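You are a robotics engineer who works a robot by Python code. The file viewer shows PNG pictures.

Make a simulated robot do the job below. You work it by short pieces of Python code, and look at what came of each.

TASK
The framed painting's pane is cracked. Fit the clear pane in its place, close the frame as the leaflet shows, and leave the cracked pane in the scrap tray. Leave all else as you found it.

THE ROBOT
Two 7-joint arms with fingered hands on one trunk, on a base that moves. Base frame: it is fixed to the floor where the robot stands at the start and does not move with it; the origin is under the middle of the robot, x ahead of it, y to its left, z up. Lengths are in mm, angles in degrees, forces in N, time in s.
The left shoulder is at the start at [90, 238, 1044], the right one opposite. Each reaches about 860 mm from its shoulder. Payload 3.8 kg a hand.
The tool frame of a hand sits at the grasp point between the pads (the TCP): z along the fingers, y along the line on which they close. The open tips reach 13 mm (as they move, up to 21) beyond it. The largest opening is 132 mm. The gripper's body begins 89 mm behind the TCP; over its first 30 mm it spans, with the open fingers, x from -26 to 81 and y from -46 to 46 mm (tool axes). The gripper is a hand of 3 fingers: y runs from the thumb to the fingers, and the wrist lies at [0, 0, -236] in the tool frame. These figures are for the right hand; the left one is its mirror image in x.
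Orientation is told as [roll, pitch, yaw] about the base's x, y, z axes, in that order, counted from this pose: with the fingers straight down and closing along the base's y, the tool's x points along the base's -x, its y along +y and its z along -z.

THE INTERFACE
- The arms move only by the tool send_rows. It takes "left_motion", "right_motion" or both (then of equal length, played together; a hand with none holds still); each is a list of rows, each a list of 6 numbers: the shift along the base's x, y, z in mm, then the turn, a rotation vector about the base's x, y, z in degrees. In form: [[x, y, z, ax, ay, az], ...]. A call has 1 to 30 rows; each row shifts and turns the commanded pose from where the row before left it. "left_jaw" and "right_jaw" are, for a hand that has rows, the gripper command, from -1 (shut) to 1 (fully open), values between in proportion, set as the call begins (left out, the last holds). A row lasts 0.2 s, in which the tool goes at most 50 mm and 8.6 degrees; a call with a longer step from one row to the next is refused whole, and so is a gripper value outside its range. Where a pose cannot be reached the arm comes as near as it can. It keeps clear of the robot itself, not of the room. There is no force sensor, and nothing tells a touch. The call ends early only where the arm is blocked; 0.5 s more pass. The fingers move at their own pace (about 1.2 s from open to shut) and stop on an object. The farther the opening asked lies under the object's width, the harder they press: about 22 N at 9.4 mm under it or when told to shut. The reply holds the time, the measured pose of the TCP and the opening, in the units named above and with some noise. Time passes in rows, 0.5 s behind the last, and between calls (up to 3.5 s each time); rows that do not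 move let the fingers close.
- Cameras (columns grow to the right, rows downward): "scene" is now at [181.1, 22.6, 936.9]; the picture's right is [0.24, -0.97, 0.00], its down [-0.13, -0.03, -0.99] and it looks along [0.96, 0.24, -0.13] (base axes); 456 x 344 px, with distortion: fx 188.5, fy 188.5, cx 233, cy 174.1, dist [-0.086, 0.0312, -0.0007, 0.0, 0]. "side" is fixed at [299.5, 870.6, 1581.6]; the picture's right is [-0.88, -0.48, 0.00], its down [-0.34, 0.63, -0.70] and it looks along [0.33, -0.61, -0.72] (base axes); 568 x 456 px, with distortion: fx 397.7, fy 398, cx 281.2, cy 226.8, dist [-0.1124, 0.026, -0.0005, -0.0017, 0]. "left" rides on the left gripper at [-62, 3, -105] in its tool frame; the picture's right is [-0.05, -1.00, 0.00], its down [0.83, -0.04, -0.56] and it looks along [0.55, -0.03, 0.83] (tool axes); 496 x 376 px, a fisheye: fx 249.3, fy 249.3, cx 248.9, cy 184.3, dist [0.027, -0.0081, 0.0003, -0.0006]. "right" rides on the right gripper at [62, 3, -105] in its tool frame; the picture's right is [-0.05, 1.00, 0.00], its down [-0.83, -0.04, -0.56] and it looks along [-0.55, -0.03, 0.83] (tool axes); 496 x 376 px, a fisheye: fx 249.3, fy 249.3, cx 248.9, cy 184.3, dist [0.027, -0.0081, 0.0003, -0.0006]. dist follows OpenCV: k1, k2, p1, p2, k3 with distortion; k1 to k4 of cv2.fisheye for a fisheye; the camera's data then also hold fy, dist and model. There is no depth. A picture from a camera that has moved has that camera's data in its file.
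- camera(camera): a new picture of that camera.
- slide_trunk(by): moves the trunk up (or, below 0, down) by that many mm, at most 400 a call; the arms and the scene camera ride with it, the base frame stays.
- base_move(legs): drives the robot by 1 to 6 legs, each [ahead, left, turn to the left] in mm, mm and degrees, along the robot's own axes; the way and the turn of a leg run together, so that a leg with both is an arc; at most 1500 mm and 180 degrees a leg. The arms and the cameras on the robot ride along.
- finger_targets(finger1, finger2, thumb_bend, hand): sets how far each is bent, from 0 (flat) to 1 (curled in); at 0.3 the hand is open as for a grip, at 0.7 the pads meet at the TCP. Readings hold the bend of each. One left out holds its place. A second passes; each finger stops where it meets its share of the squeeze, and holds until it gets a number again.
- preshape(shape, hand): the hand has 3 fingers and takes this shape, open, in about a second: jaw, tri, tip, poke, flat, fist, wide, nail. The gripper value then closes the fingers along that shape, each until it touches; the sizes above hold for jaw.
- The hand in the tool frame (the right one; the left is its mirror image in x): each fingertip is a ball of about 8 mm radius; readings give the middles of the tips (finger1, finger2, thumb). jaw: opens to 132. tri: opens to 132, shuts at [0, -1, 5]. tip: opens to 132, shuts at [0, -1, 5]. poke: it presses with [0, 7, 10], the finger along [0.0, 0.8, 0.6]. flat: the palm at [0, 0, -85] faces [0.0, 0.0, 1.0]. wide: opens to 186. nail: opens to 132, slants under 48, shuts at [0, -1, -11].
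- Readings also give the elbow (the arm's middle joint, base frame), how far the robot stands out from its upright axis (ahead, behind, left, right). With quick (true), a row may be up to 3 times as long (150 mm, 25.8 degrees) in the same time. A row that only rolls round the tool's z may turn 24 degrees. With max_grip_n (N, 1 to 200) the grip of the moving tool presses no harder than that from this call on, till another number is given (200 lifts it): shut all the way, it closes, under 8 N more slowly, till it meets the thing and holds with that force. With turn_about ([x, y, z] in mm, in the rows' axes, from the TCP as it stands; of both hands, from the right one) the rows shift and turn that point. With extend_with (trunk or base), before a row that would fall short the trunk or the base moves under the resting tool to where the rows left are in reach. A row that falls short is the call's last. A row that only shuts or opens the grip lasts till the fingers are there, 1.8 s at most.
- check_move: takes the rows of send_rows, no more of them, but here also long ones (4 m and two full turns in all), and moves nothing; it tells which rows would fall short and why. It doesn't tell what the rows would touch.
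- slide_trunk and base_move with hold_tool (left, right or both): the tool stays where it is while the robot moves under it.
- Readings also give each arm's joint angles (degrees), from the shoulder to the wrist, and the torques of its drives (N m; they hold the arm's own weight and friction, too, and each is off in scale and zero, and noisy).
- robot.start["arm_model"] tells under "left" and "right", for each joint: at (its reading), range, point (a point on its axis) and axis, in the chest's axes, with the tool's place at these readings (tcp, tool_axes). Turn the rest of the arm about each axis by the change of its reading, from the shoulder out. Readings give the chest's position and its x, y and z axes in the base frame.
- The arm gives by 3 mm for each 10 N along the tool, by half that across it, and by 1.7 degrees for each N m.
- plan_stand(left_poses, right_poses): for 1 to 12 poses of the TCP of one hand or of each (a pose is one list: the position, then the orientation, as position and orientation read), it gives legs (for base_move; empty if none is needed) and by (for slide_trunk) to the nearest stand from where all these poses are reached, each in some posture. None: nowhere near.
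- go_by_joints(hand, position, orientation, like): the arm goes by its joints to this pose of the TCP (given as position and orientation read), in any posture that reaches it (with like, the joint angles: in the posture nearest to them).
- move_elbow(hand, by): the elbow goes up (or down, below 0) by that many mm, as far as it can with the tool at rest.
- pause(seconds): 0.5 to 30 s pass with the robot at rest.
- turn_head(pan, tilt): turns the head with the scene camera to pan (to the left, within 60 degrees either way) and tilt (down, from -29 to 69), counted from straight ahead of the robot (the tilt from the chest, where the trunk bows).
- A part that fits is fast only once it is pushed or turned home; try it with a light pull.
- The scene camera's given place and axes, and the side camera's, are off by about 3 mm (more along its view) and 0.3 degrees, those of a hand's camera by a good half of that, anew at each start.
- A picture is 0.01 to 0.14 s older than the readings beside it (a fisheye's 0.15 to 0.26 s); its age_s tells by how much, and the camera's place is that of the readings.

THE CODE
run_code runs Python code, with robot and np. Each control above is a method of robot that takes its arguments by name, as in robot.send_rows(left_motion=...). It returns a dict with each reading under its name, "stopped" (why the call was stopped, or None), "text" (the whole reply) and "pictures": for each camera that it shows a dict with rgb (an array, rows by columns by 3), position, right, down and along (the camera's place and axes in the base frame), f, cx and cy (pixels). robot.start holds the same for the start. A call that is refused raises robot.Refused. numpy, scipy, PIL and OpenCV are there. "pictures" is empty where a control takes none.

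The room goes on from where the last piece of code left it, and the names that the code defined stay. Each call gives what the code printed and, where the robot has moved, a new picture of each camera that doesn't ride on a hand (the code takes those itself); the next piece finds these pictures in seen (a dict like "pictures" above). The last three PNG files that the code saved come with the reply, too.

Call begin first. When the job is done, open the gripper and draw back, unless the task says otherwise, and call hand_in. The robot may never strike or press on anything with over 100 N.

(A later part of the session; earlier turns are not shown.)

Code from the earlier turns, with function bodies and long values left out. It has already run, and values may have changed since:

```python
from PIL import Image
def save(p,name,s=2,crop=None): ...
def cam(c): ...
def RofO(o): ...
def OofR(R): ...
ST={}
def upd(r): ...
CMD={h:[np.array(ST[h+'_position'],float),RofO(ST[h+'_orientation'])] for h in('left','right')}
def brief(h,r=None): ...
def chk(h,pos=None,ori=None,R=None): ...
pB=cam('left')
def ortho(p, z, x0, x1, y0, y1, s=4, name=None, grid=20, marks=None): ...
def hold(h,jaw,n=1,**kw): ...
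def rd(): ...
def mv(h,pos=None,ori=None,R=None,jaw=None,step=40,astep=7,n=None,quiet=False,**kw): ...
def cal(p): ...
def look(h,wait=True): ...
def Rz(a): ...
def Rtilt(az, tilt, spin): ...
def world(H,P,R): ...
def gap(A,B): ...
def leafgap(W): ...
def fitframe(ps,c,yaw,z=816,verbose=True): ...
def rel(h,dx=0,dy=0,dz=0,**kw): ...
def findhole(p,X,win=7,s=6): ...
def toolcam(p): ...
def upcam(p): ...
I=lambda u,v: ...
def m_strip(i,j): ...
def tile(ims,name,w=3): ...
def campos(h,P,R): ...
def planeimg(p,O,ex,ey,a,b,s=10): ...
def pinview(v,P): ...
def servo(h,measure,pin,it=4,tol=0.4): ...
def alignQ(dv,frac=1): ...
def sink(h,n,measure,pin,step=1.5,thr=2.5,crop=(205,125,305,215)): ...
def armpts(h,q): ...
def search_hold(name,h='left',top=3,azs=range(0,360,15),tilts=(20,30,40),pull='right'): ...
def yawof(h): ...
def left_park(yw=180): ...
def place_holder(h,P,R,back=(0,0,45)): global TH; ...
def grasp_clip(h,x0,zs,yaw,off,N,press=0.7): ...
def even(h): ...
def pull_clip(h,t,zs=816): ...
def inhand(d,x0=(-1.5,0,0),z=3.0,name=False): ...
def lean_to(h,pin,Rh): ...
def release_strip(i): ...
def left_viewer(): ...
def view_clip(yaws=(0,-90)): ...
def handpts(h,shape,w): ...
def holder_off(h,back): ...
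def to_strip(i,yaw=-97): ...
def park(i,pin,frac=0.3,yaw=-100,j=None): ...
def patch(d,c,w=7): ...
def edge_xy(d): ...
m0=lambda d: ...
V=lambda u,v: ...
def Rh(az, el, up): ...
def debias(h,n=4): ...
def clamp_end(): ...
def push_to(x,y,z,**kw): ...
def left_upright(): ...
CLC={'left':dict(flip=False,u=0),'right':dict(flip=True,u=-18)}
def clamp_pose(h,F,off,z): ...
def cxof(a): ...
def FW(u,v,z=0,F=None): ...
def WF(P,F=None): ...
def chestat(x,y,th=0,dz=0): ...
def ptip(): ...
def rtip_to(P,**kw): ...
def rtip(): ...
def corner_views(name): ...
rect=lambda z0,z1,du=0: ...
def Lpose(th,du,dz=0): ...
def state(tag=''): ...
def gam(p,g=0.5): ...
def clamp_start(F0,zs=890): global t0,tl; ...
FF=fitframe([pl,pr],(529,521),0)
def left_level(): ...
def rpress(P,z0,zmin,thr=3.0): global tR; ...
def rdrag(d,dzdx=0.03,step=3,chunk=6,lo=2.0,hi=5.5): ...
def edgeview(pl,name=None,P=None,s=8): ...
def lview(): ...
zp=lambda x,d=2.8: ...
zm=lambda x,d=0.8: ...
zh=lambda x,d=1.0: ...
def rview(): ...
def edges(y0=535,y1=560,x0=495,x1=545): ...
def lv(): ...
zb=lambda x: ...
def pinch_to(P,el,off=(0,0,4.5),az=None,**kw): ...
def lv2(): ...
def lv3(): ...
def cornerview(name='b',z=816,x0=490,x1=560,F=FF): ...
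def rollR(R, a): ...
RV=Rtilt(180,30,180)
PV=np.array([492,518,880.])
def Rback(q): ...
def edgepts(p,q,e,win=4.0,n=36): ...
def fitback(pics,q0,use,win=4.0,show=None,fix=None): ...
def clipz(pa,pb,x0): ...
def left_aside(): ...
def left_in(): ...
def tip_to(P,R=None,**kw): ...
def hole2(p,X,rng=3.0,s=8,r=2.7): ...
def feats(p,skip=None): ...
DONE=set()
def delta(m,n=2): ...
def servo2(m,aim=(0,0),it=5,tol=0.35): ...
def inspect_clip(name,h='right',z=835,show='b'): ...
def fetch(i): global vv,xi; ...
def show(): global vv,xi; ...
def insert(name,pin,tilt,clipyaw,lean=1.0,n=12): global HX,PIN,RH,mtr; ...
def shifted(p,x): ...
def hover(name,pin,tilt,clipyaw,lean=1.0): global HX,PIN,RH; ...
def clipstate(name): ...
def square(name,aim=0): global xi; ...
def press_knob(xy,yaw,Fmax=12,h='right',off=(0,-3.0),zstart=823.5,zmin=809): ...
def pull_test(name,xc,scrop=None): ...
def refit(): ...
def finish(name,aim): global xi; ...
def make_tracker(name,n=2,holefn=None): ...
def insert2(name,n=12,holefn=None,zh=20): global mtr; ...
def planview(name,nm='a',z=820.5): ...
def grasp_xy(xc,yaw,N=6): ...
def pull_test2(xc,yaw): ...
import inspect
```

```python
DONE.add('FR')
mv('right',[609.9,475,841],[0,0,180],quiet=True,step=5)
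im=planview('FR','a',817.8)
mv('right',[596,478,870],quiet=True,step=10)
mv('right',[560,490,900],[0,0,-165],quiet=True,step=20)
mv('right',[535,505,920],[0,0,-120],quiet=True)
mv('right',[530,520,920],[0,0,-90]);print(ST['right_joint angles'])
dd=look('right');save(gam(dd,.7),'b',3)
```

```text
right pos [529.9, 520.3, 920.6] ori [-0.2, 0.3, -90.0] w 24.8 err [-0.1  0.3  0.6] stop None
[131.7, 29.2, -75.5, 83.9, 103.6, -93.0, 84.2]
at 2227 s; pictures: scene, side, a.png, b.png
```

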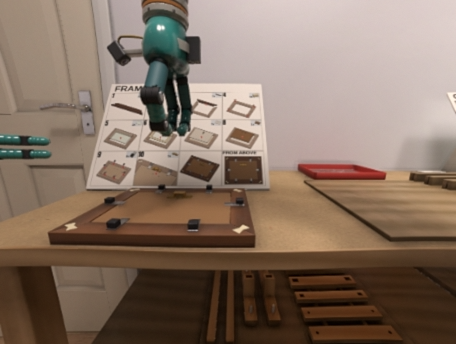

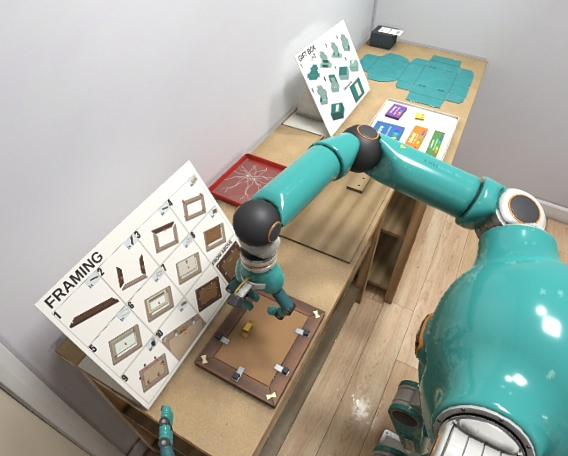

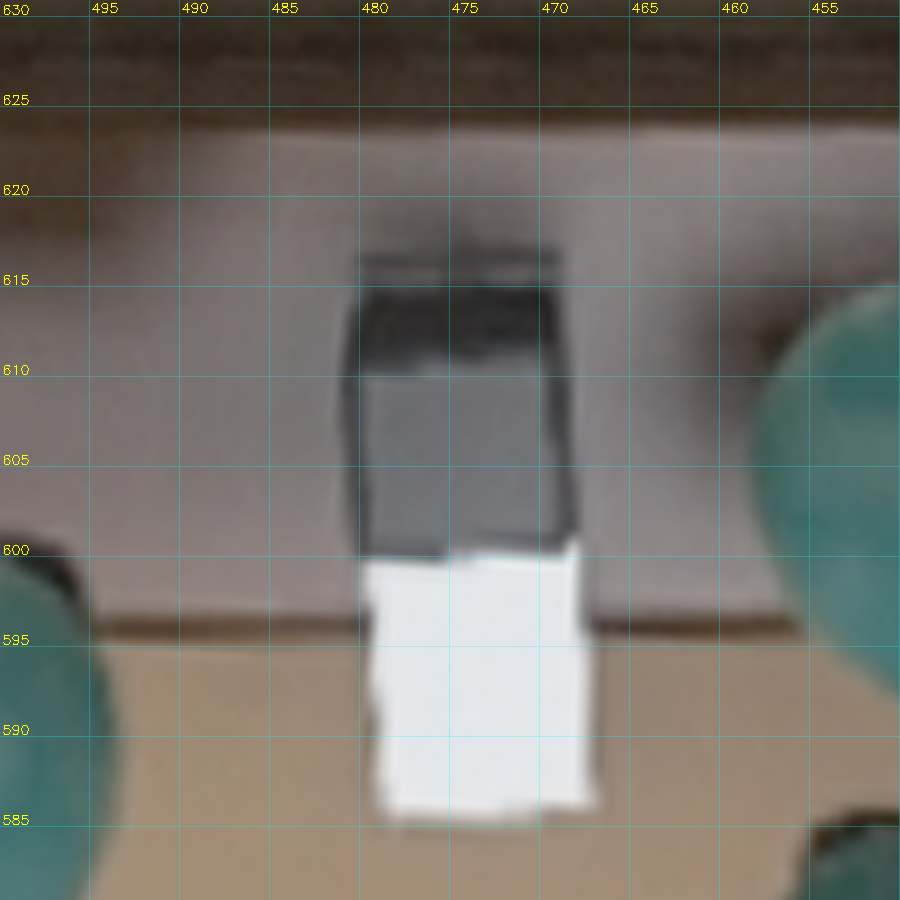

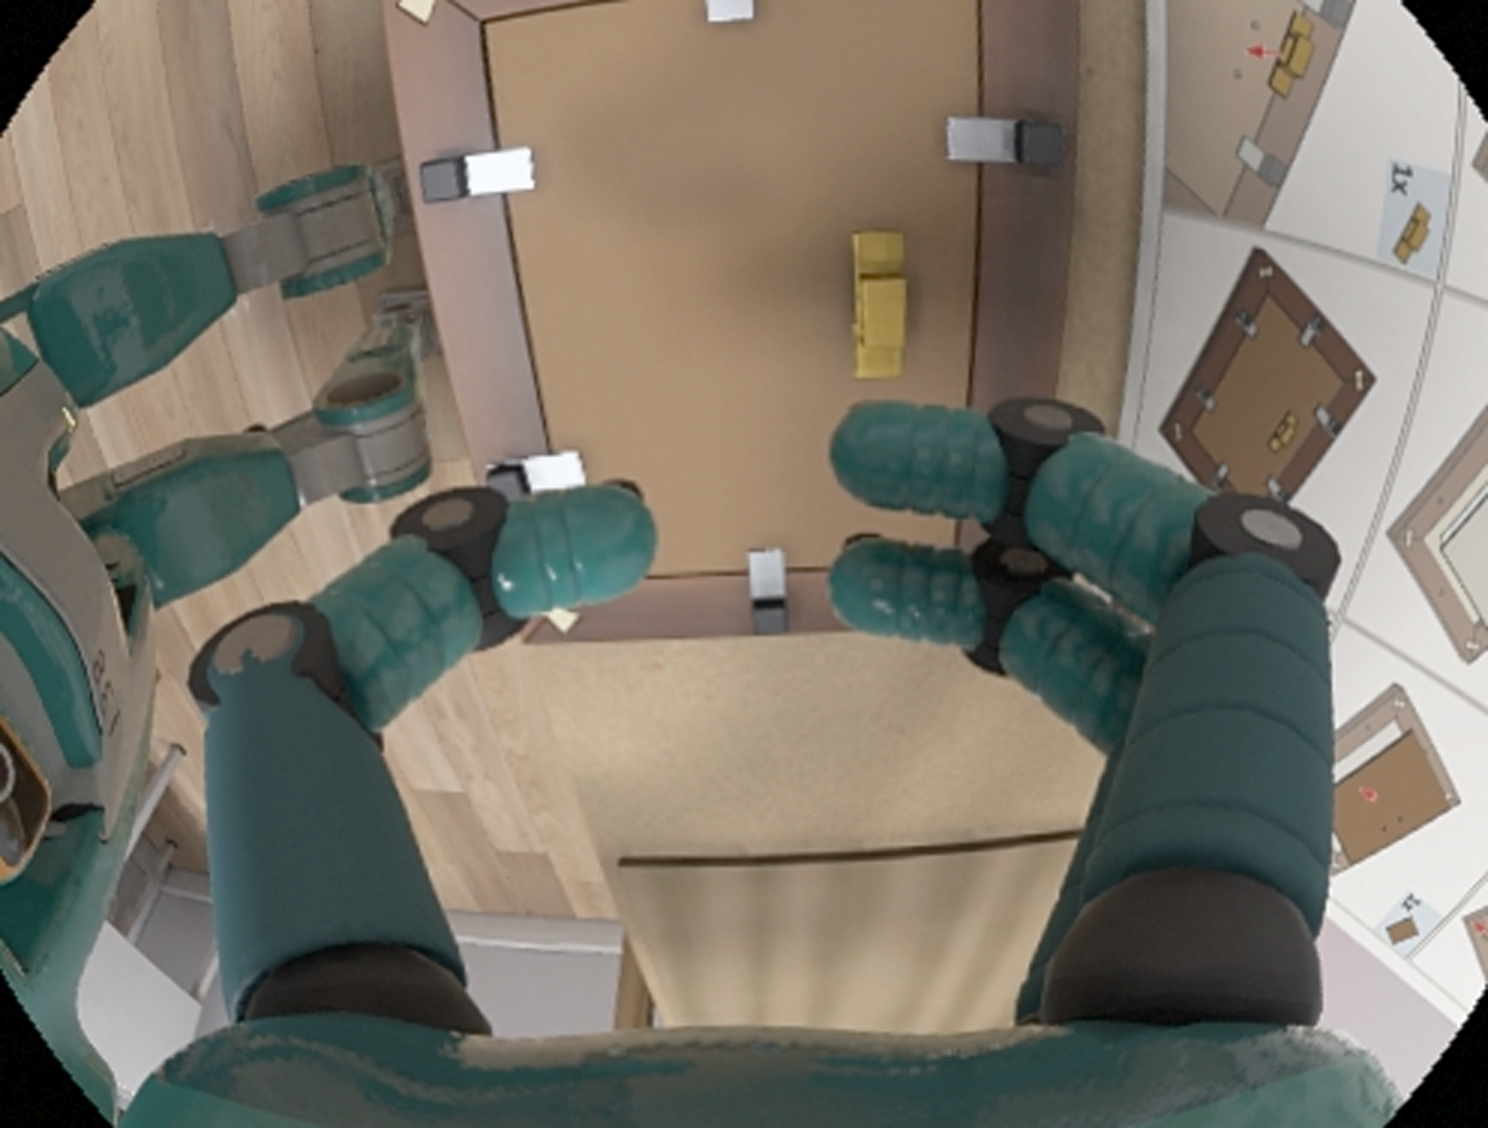

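```python
mv('right',[510,518,930],[0,0,-45],quiet=True)
upd(robot.preshape(shape='wide',hand='right'))
print(PV,RV,OofR(RV))
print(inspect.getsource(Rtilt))
mv('right',[505,518,930],[0,0,0]);print(ST['right_joint angles'])
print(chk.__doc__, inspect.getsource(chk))
```

```text
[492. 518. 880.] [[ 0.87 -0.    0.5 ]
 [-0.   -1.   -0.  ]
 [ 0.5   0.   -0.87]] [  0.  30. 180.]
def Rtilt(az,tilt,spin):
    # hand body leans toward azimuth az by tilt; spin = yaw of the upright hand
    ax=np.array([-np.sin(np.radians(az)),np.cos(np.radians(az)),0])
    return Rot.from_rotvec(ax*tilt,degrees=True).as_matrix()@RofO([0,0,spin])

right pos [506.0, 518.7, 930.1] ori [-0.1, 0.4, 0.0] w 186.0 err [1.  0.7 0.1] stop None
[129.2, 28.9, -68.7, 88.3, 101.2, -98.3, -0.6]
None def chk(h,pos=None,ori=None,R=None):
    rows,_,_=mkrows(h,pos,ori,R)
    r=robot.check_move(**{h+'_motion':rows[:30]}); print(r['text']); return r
at 2232 s; pictures: scene, side
```

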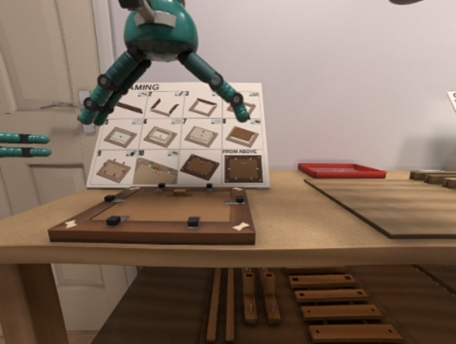

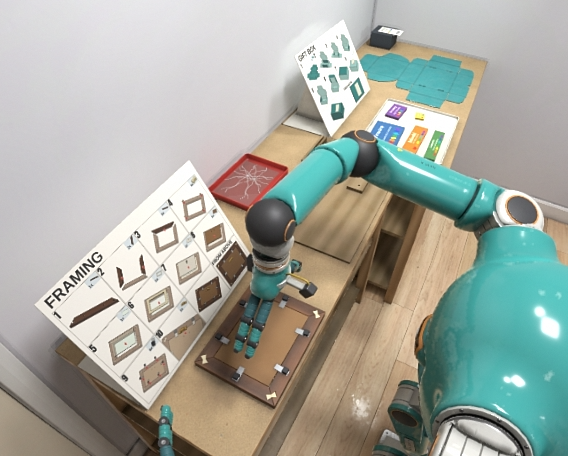

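```python
mv('right',[535,518,900],[0,0,0],quiet=True)
dd=look('right');save(gam(dd,.7),'a',3)
im=ortho(gam(dd,.7),816,425,635,390,650,5,'b',0)
try:
    Fn=fitframe([dd],FF[:2],FF[2])
except Exception as e: print(e)
```

```text
frame [531.15 520.93   0.36] n 3 res [ 0.6  0.1 -0.1 -1.  -0.5  0.8]
at 2233 s; pictures: scene, side, a.png, b.png
```

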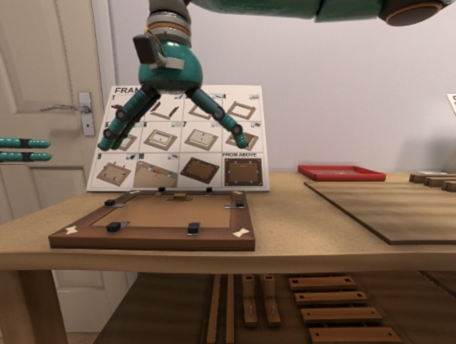

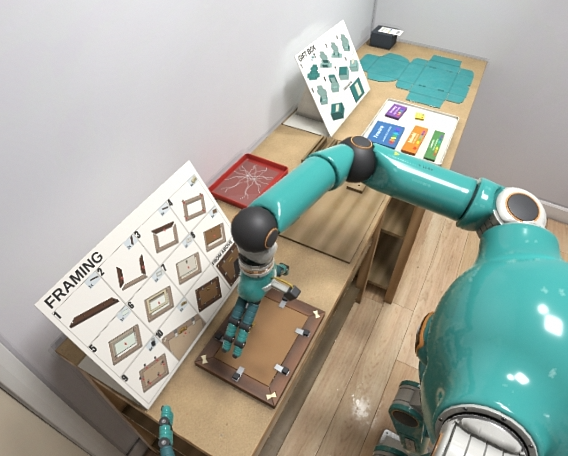

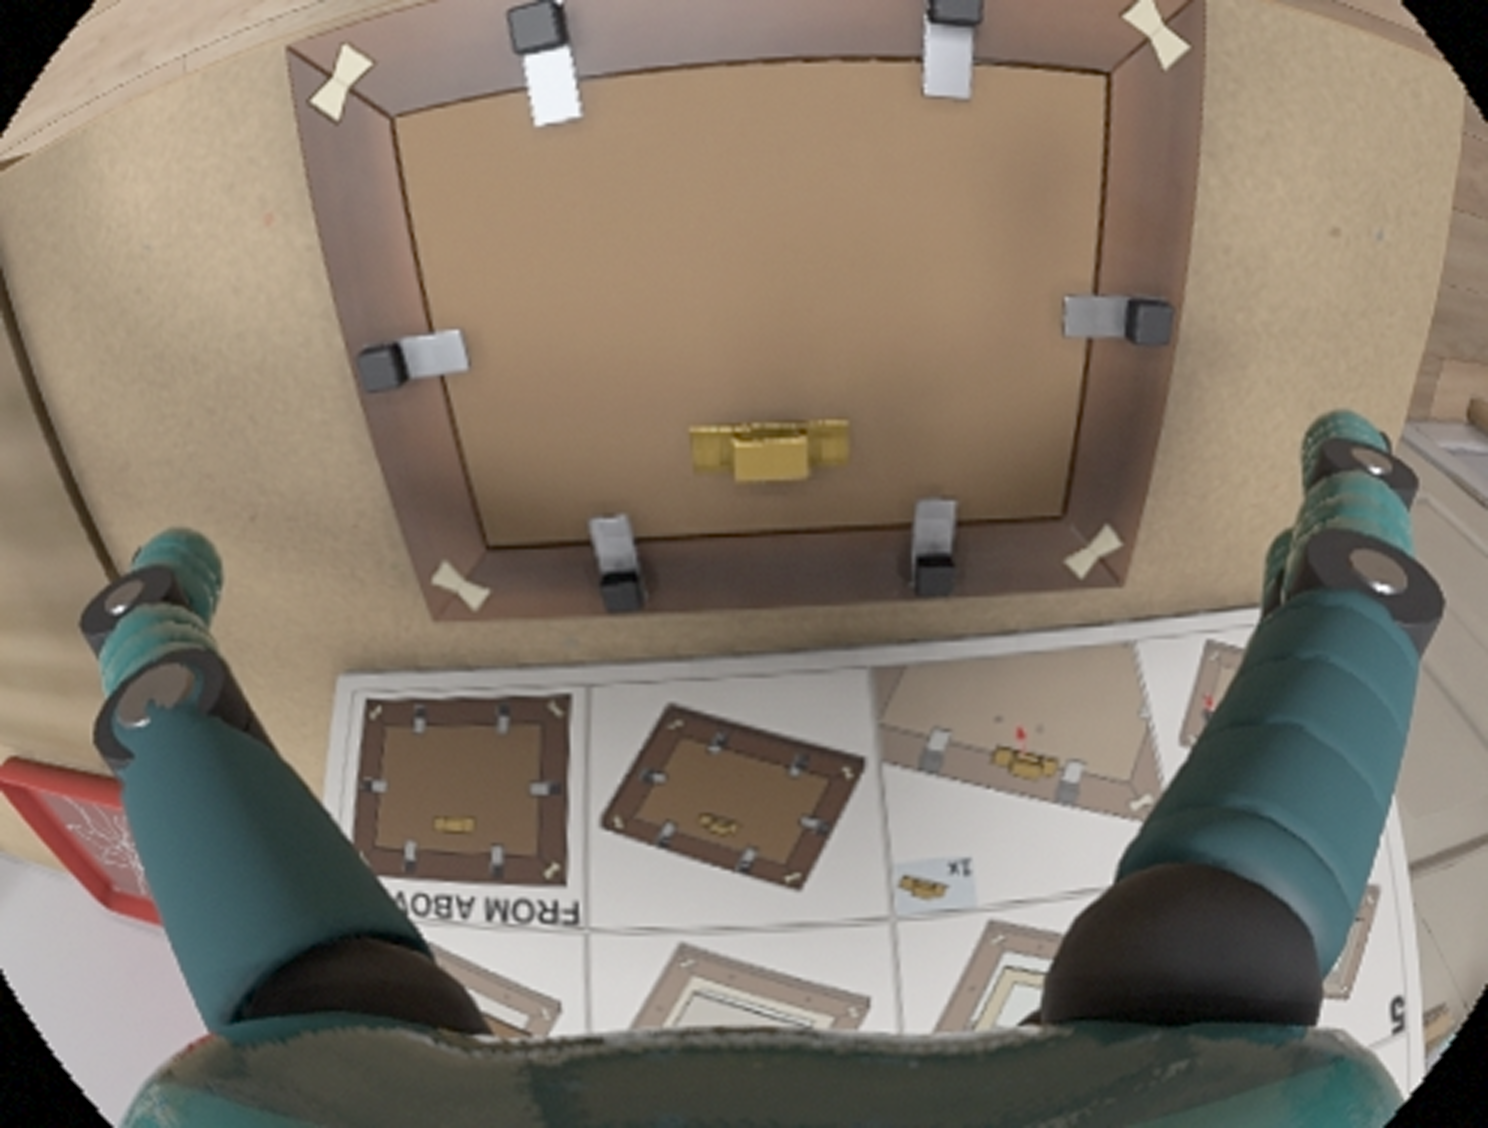

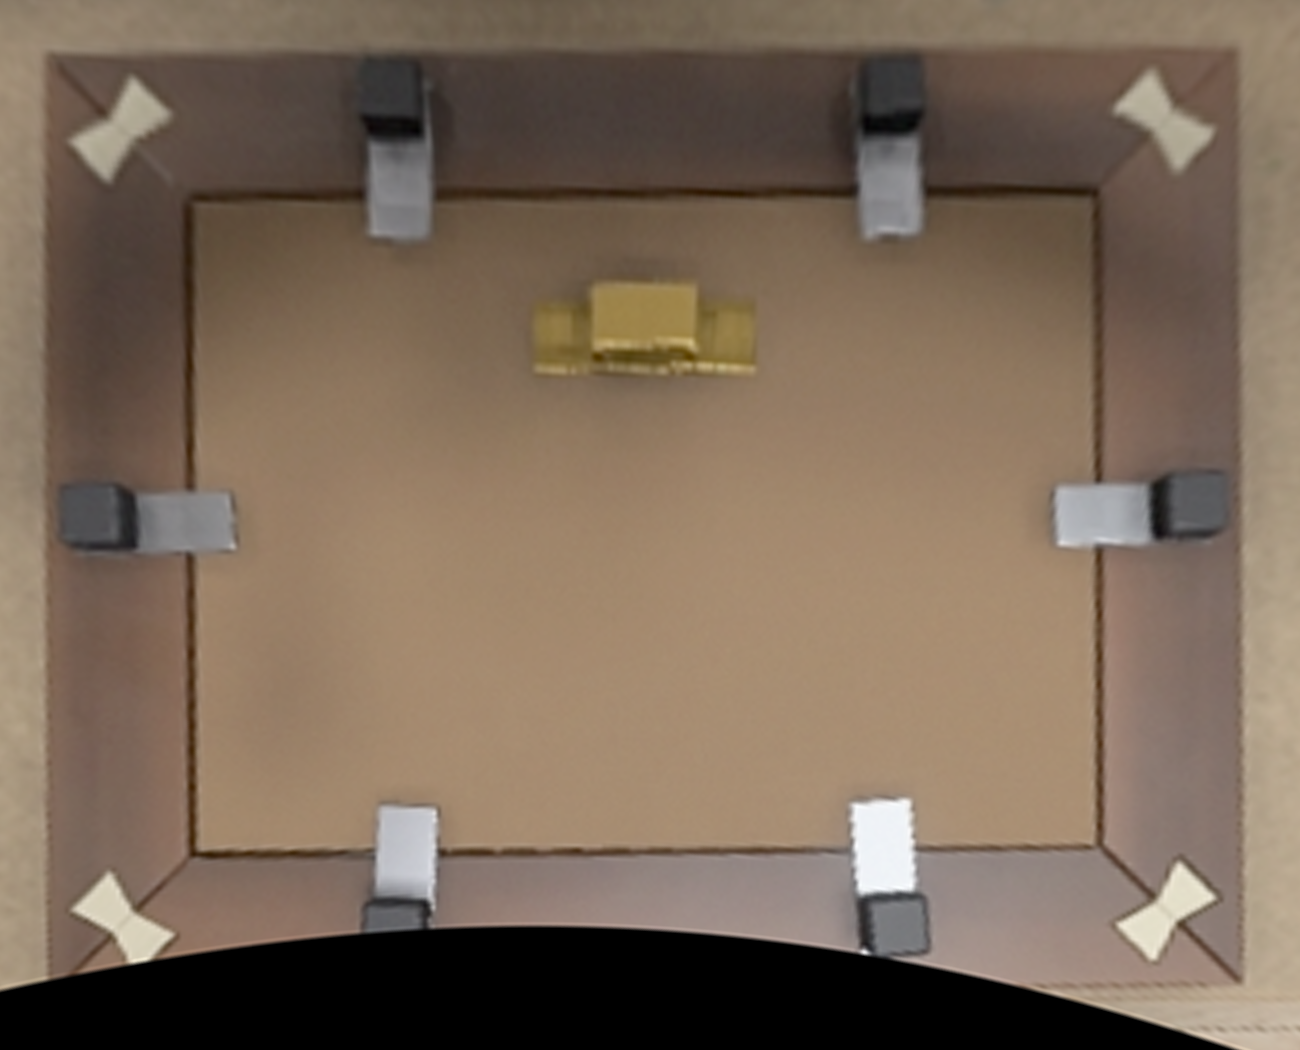

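```python
def corner_views(Fc,nm='a',z=848,sc=14):
    outs=[];pics={}
    for k,(sx,sy) in {'FL':(1,1),'FR':(1,-1),'NR':(-1,-1),'NL':(-1,1)}.items():
        cx_,cy_=Fc[0]+sx*78,Fc[1]+sy*103
        mv('right',[min(cx_+20,600),cy_-sy*12,z+15],[0,0,0],quiet=True,step=30)
        rel('right',dz=-15,step=8)
        p_=look('right');pics[k]=p_
    for k,(sx,sy) in {'FL':(1,1),'FR':(1,-1),'NL':(-1,1),'NR':(-1,-1)}.items():
        cx_,cy_=Fc[0]+sx*78,Fc[1]+sy*103
        outs.append(ortho(gam(pics[k],.7),816,cx_-22,cx_+22,cy_-22,cy_+22,sc,None,0))
    Image.fromarray(np.vstack([np.hstack(outs[:2]),np.hstack(outs[2:])])).save(nm+'.png')
    rel('right',dz=40,step=20)
    return pics
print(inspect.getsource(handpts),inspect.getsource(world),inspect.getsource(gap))
print(ST['left_position'])
```

```text
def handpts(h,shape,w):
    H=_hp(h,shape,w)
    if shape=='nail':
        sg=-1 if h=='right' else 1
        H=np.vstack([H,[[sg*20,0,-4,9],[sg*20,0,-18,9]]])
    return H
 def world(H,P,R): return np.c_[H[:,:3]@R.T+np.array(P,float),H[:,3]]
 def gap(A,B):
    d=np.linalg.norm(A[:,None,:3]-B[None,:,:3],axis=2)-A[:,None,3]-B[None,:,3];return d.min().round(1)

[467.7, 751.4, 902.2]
at 2233 s; pictures: none, as the robot has not moved
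```

```python
mv('left',[460,795,905],quiet=True,step=25)
H_=handpts('right','wide',186)
for P_ in ([600,612,848],[600,430,848],[473,612,848]):
    print(leafgap(world(H_,P_,RofO([0,0,0]))))
cp0=corner_views([530.5,521.3])
```

```text
41.687
41.687
152.812
at 2247 s; pictures: scene, side, a.png
```

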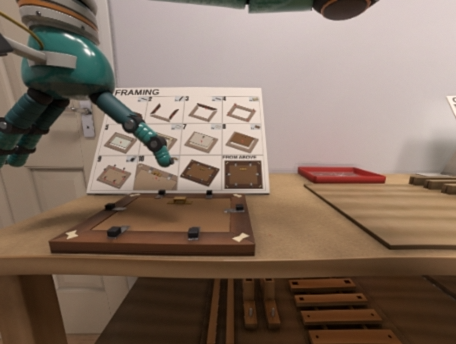

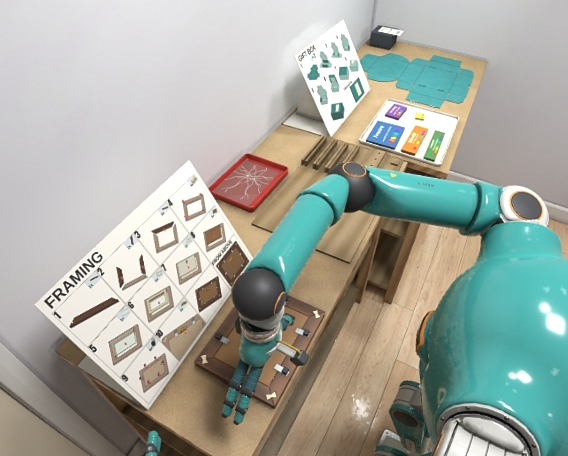

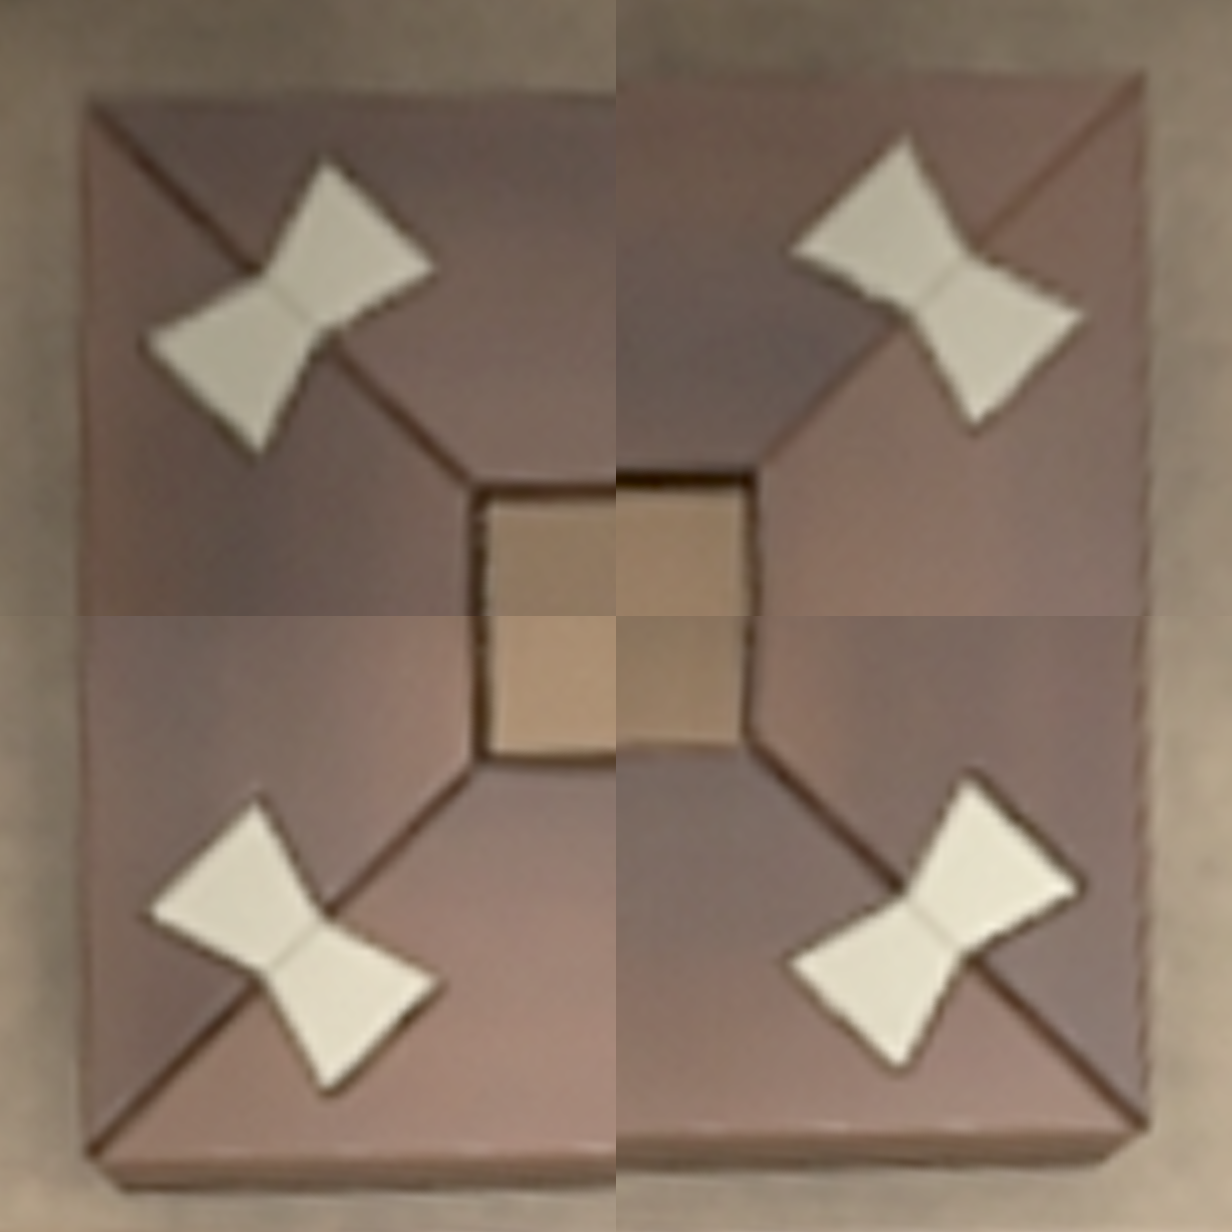

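```python
def ispic(v): return isinstance(v,dict) and 'rgb' in v and 'position' in v
lst=[]
for k,v in list(globals().items()):
    if ispic(v): lst.append((k,v))
    elif isinstance(v,(list,tuple)) and len(v) and ispic(v[0]):
        for i,q in enumerate(v):
            if ispic(q): lst.append(('%s[%d]'%(k,i),q))
    elif isinstance(v,dict):
        for kk,q in v.items():
            if ispic(q): lst.append(('%s[%r]'%(k,kk),q))
print(len(lst))
for k,v in lst[:80]:
    print(k,v['rgb'].shape[:2],np.round(v['position']),np.round(v['along'],2))
```

```text
65
seen['scene'] (344, 456) [249. 432. 935.] [ 0.98 -0.   -0.21]
seen['side'] (456, 568) [ 300.  871. 1582.] [ 0.33 -0.61 -0.72]
pl (376, 496) [ 457.  706. 1002.] [ 0.03 -0.56 -0.83]
pr (376, 496) [393. -76. 913.] [ 0.93 -0.03 -0.36]
ps (456, 568) [ 300.  871. 1582.] [ 0.33 -0.61 -0.72]
s0 (344, 456) [248. 432. 929.] [ 0.98 -0.   -0.21]
sd0 (456, 568) [ 300.  871. 1582.] [ 0.33 -0.61 -0.72]
p (376, 496) [ 697.  -84. 1104.] [ 0.03 -0.55 -0.83]
sc (344, 456) [184. 494. 944.] [ 1.   -0.   -0.09]
pA (376, 496) [ 536.  522. 1052.] [-0.01 -0.03 -1.  ]
pB (376, 496) [ 537.  524. 1000.] [-0.01 -0.03 -1.  ]
rA (376, 496) [ 496.  -99. 1127.] [ 0.55 -0.03 -0.83]
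rB (376, 496) [ 496.  -98. 1028.] [ 0.55 -0.03 -0.83]
prs[0] (376, 496) [530.  14. 953.] [-0.02 -0.56 -0.83]
prs[1] (376, 496) [531. -42. 954.] [-0.02 -0.56 -0.83]
prs[2] (376, 496) [530. -92. 953.] [-0.02 -0.56 -0.83]
VR[0] (376, 496) [ 407.  525. 1007.] [ 0.56 -0.03 -0.83]
VR[1] (376, 496) [ 507.  523. 1053.] [ 0.15 -0.03 -0.99]
VR[2] (376, 496) [ 426.  433. 1017.] [ 0.49  0.26 -0.83]
VR[3] (376, 496) [ 505.  422. 1016.] [ 0.12  0.54 -0.83]
VR[4] (376, 496) [ 428.  594. 1015.] [ 0.47 -0.3  -0.83]
VR[5] (376, 496) [343. 521. 966.] [ 0.75 -0.03 -0.66]
VL[0] (376, 496) [ 566.  690. 1093.] [-0.55 -0.03 -0.83]
VL[1] (376, 496) [ 411.  515. 1010.] [ 0.55  0.03 -0.83]
VL[2] (376, 496) [ 426.  597. 1013.] [ 0.5  -0.25 -0.83]
VL[3] (376, 496) [ 508.  620. 1014.] [ 0.12 -0.54 -0.83]
VL[4] (376, 496) [ 568.  614. 1024.] [-0.25 -0.5  -0.83]
VL[5] (376, 496) [ 509.  516. 1051.] [ 0.15  0.03 -0.99]
VL[6] (376, 496) [ 429.  456. 1016.] [ 0.47  0.3  -0.83]
d (376, 496) [667. 472. 950.] [-0.55  0.03 -0.83]
sd1 (456, 568) [ 300.  871. 1582.] [ 0.33 -0.61 -0.72]
sd2 (456, 568) [ 300.  871. 1582.] [ 0.33 -0.61 -0.72]
d0 (376, 496) [392. 473. 917.] [ 0.56  0.01 -0.83]
dr (376, 496) [510. 319. 985.] [-0.03  0.56 -0.83]
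rAc (376, 496) [ 500.  -98. 1127.] [ 0.55 -0.03 -0.83]
rBc (376, 496) [ 500.  -97. 1028.] [ 0.56 -0.03 -0.83]
uc (376, 496) [-59.   3. 105.] [ 0.56 -0.03 -0.83]
v1 (376, 496) [474. 575. 970.] [-0.03 -0.78 -0.63]
r1 (376, 496) [ 419.  520. 1075.] [ 0.51 -0.22 -0.83]
v2 (376, 496) [473. 575. 970.] [-0.03 -0.78 -0.63]
r2 (376, 496) [ 450.  443. 1076.] [ 0.21  0.51 -0.83]
v3 (376, 496) [474. 575. 970.] [-0.03 -0.78 -0.63]
r3 (376, 496) [ 496.  550. 1074.] [-0.21 -0.51 -0.83]
ref (376, 496) [527. 687. 933.] [ 0.03 -0.56 -0.83]
d1 (376, 496) [528.  13. 942.] [-0.02 -0.55 -0.83]
dA (376, 496) [ 480. -105. 1063.] [ 0.56  0.03 -0.83]
dB (376, 496) [ 590.  -25. 1114.] [ 0.45 -0.34 -0.83]
dC (376, 496) [ 617.   57. 1062.] [ 0.56  0.03 -0.83]
dD (376, 496) [ 615.   65. 1041.] [ 0.25  0.5  -0.83]
sd3 (456, 568) [ 300.  871. 1582.] [ 0.33 -0.61 -0.72]
tc (376, 496) [ -60.    4. -103.] [ 0.56 -0.03  0.83]
pb1 (376, 496) [302. 600. 692.] [ 0.81 -0.56  0.18]
pb2 (376, 496) [339. 551. 683.] [ 0.81 -0.56  0.18]
pr0 (376, 496) [678.  59. 914.] [ 0.03  0.55 -0.83]
pd (456, 568) [ 300.  871. 1582.] [ 0.33 -0.61 -0.72]
pa (376, 496) [ 637.  -85. 1104.] [ 0.03 -0.55 -0.83]
pb (376, 496) [ 697.  -84. 1104.] [ 0.03 -0.55 -0.83]
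prA (376, 496) [455. 521. 959.] [-0.07  0.16 -0.98]
s1 (344, 456) [248. 432. 929.] [ 0.98 -0.   -0.21]
dref (376, 496) [667. 475. 946.] [-0.56 -0.03 -0.83]
dd (376, 496) [ 477.  520. 1007.] [ 0.55 -0.03 -0.83]
cp0['FL'] (376, 496) [542. 616. 952.] [ 0.55 -0.03 -0.83]
cp0['FR'] (376, 496) [541. 432. 953.] [ 0.55 -0.03 -0.83]
cp0['NR'] (376, 496) [414. 434. 953.] [ 0.55 -0.03 -0.83]
cp0['NL'] (376, 496) [414. 616. 952.] [ 0.55 -0.03 -0.83]
at 2247 s; pictures: none, as the robot has not moved
```

```python
def cal_(p,h):
    try:
        q=dict(p); q['hand']=h; return cal(q)
    except Exception as e:
        print(e); return p
print(pB.keys())
ortho(gam(cal_(pB,'left'),.7),816,425,635,390,650,5,'b',0)
save(gam(pB,.7),'a',3)
```

```text
dict_keys(['position', 'right', 'down', 'along', 'f', 'cx', 'cy', 'fy', 'dist', 'model', 'age_s', 'rgb'])
'tp'
at 2247 s; pictures: b.png, a.png
```

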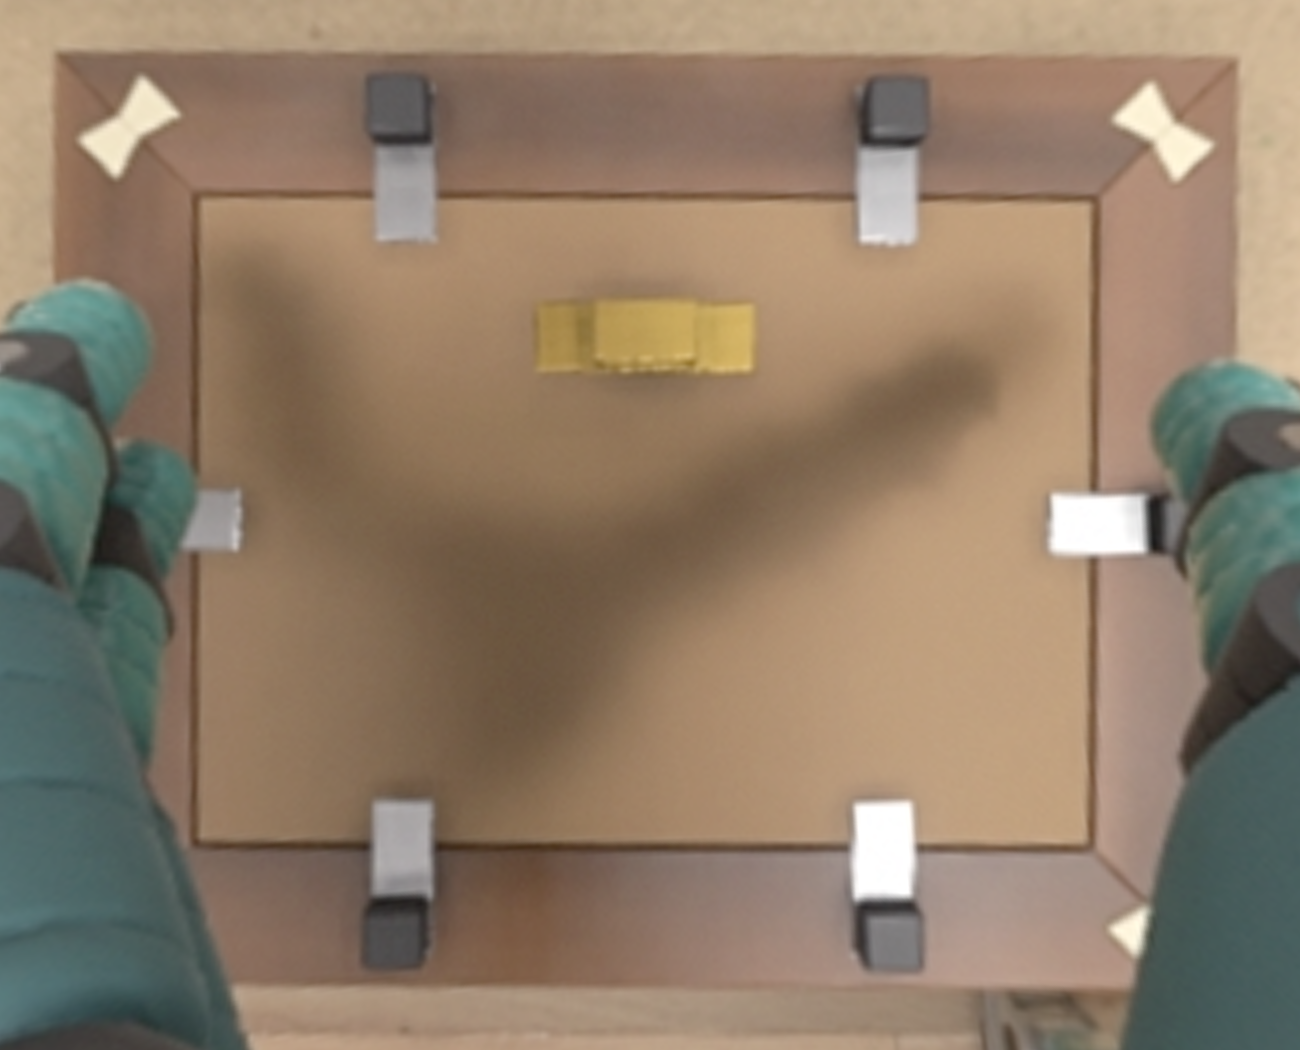

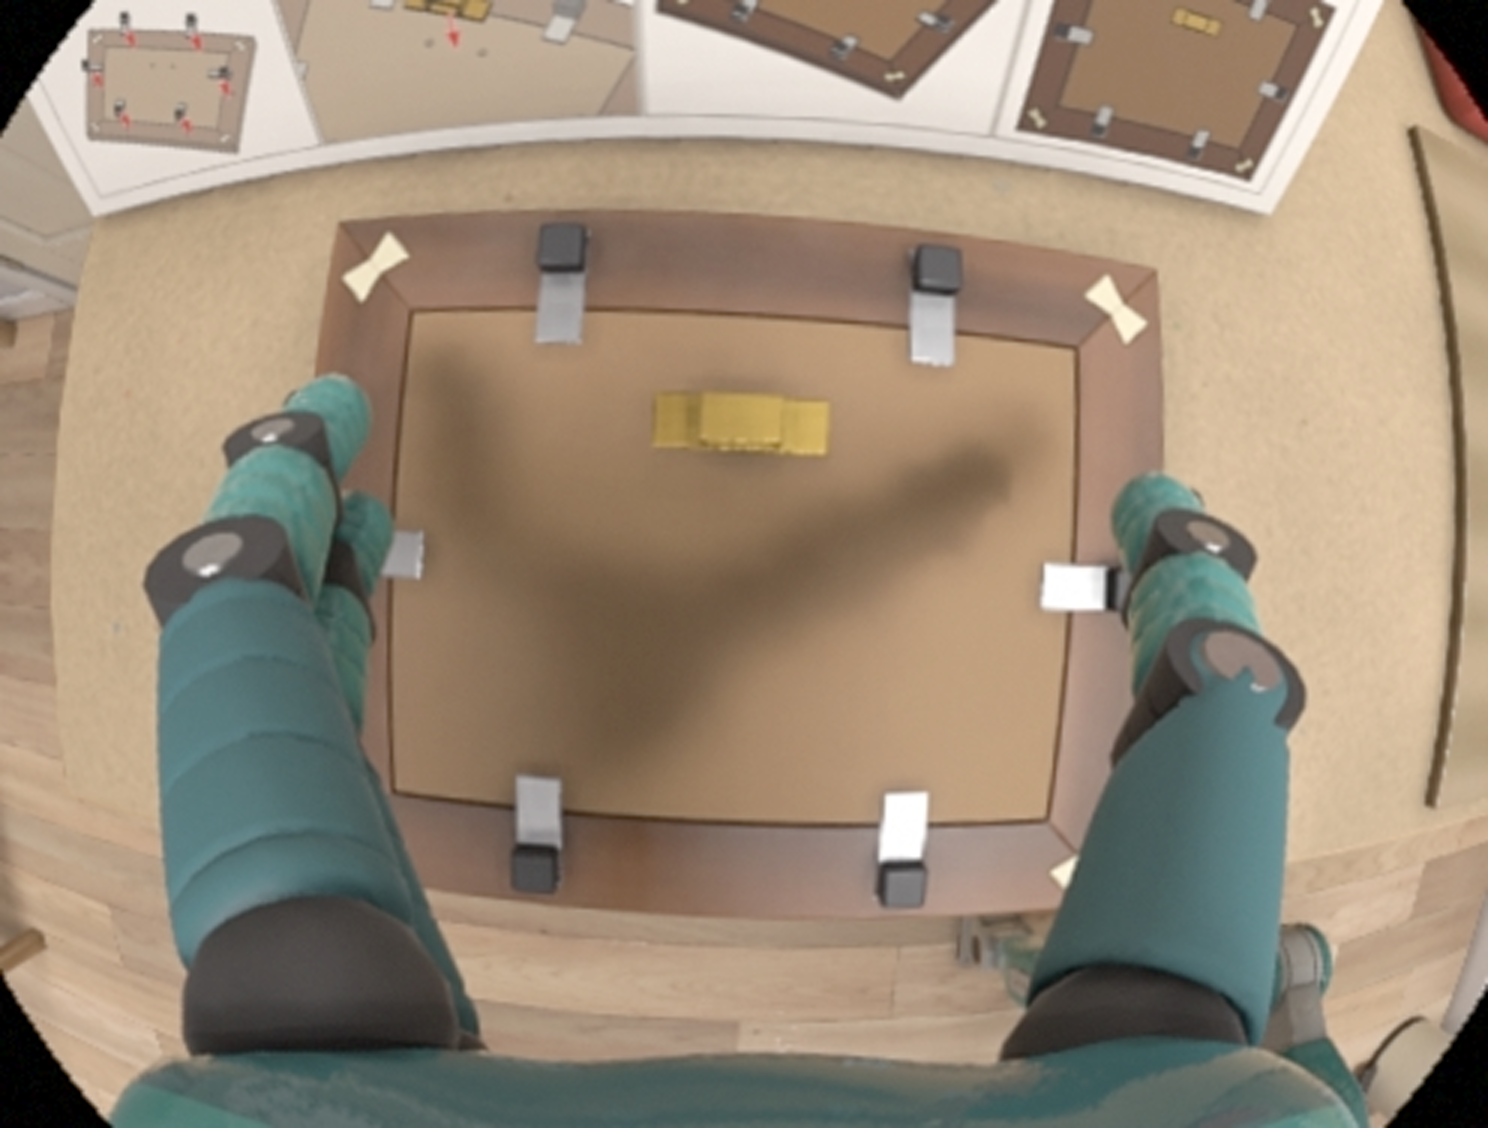

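```python
mv('right',[520,480,930],[0,0,0],quiet=True)
print({k:v for k,v in ST.items() if k.startswith('right') and ('finger' in k or 'bend' in k or 'shape' in k or 'width' in k)})
for bb in (0.0,0.08,0.15):
    upd(robot.finger_targets(finger1=bb,finger2=bb,thumb_bend=bb,hand='right'));rd()
    print(bb,{k:v for k,v in ST.items() if k.startswith('right') and ('finger' in k or 'bend' in k or 'shape' in k or 'width' in k)})
    if bb==0: save(cam('scene'),'a',3)
```

```text
{'right_width': 186.0, 'right_shape': 'wide', 'right_bend': [0.02, 0.02, 0.0], 'right_fingertips': [[11.6, 101.7, -12.3], [-11.8, 101.4, -11.4], [-0.5, -101.8, -15.6]]}
0.0 {'right_width': 183.7, 'right_shape': 'fingers', 'right_bend': [0.02, 0.02, 0.0], 'right_fingertips': [[11.6, 101.7, -12.3], [-11.8, 101.4, -11.4], [0.5, -95.6, -10.2]]}
0.08 {'right_width': 176.3, 'right_shape': 'fingers', 'right_bend': [0.06, 0.06, 0.09], 'right_fingertips': [[12.0, 98.3, -8.4], [-12.2, 98.0, -9.0], [0.2, -92.6, -6.6]]}
0.15 {'right_width': 164.9, 'right_shape': 'fingers', 'right_bend': [0.15, 0.15, 0.13], 'right_fingertips': [[11.7, 90.0, -2.4], [-11.2, 89.1, -2.7], [-0.6, -89.9, -4.2]]}
at 2252 s; pictures: scene, side, a.png
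```

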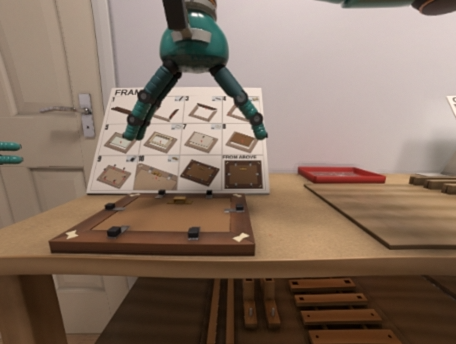

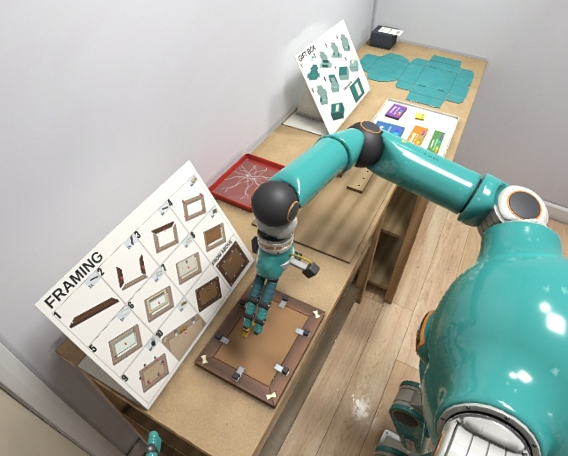

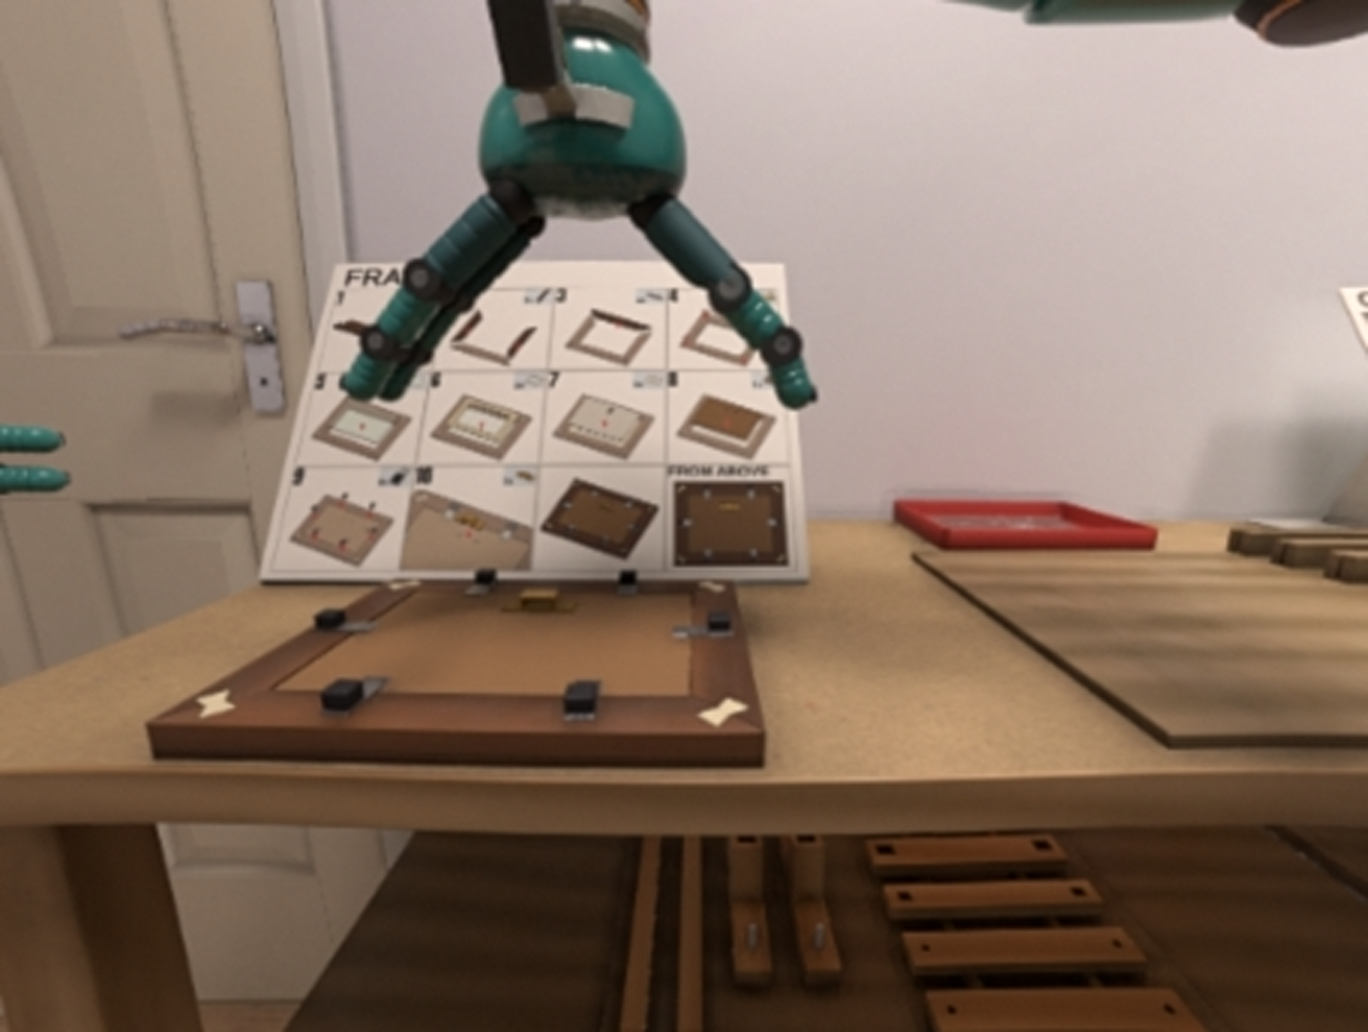

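```python
upd(robot.preshape(shape='wide',hand='right'))
mv('right',[528,521,920],[0,0,-90],quiet=True)
for jv in (1,0.96,0.92,0.88,0.84,1):
    hold('right',jv,2,max_grip_n=5);rd()
    print(jv,ST['right_width'],ST['right_fingertips'])
print(leafgap(world(handpts('right','wide',186),[530.5,521,806],RofO([0,0,-90]))))
```

```text
1 185.1 [[11.8, 102.0, -11.8], [-12.3, 101.9, -12.9], [0.3, -101.2, -15.1]]
0.96 182.0 [[12.1, 100.1, -11.4], [-11.9, 99.0, -10.6], [0.0, -99.8, -14.2]]
0.92 178.5 [[12.1, 97.5, -10.3], [-11.9, 98.1, -9.6], [0.5, -97.5, -11.6]]
0.88 174.4 [[11.9, 96.5, -7.1], [-12.0, 93.3, -8.3], [0.6, -96.5, -10.9]]
0.84 168.1 [[11.8, 91.6, -7.5], [-11.8, 92.7, -7.0], [0.0, -95.4, -9.2]]
1 184.2 [[12.2, 100.7, -12.0], [-12.8, 99.6, -10.4], [0.8, -101.8, -15.5]]
4.2965
at 2264 s; pictures: scene, side
```

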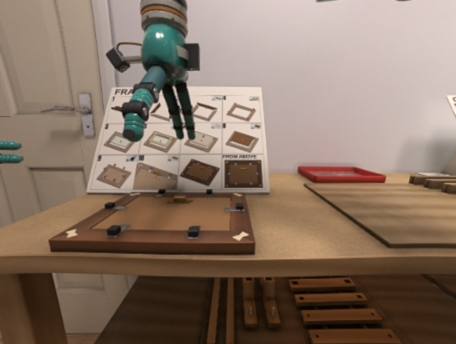

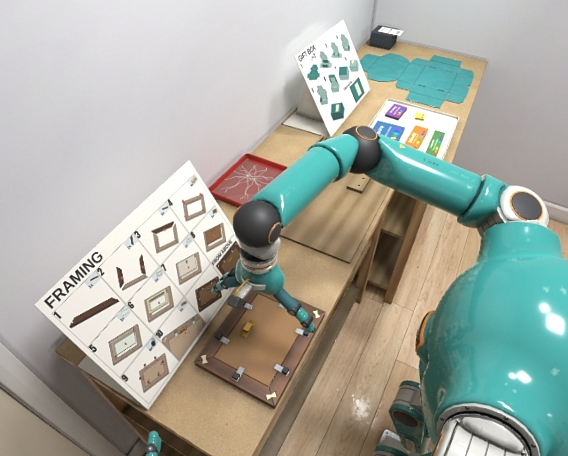

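```python
upd(robot.preshape(shape='jaw',hand='right'))
mv('right',[480,290,930],[0,0,-90],jaw=0.5,quiet=True,max_grip_n=200)
mv('left',[470,740,915],R=Rtilt(90,85,270),quiet=True)
upd(robot.preshape(shape='jaw',hand='left'))
print(ST['left_joint angles'],ST['left_elbow'],ST['right_elbow'])
chk('left',[470,590,935],[0,0,260]);
```

```text
[21.9, 63.4, 19.0, 95.3, 146.9, -88.9, 11.4] [173.0, 957.4, 890.0] [405.5, 4.5, 1133.1]
every row is in reach
left fingertips at the last pose, as now bent (base frame): [[541.0, 567.0, 928.0], [545.0, 590.0, 928.0], [395.0, 605.0, 929.0]]
at 2269 s; pictures: scene, side
```

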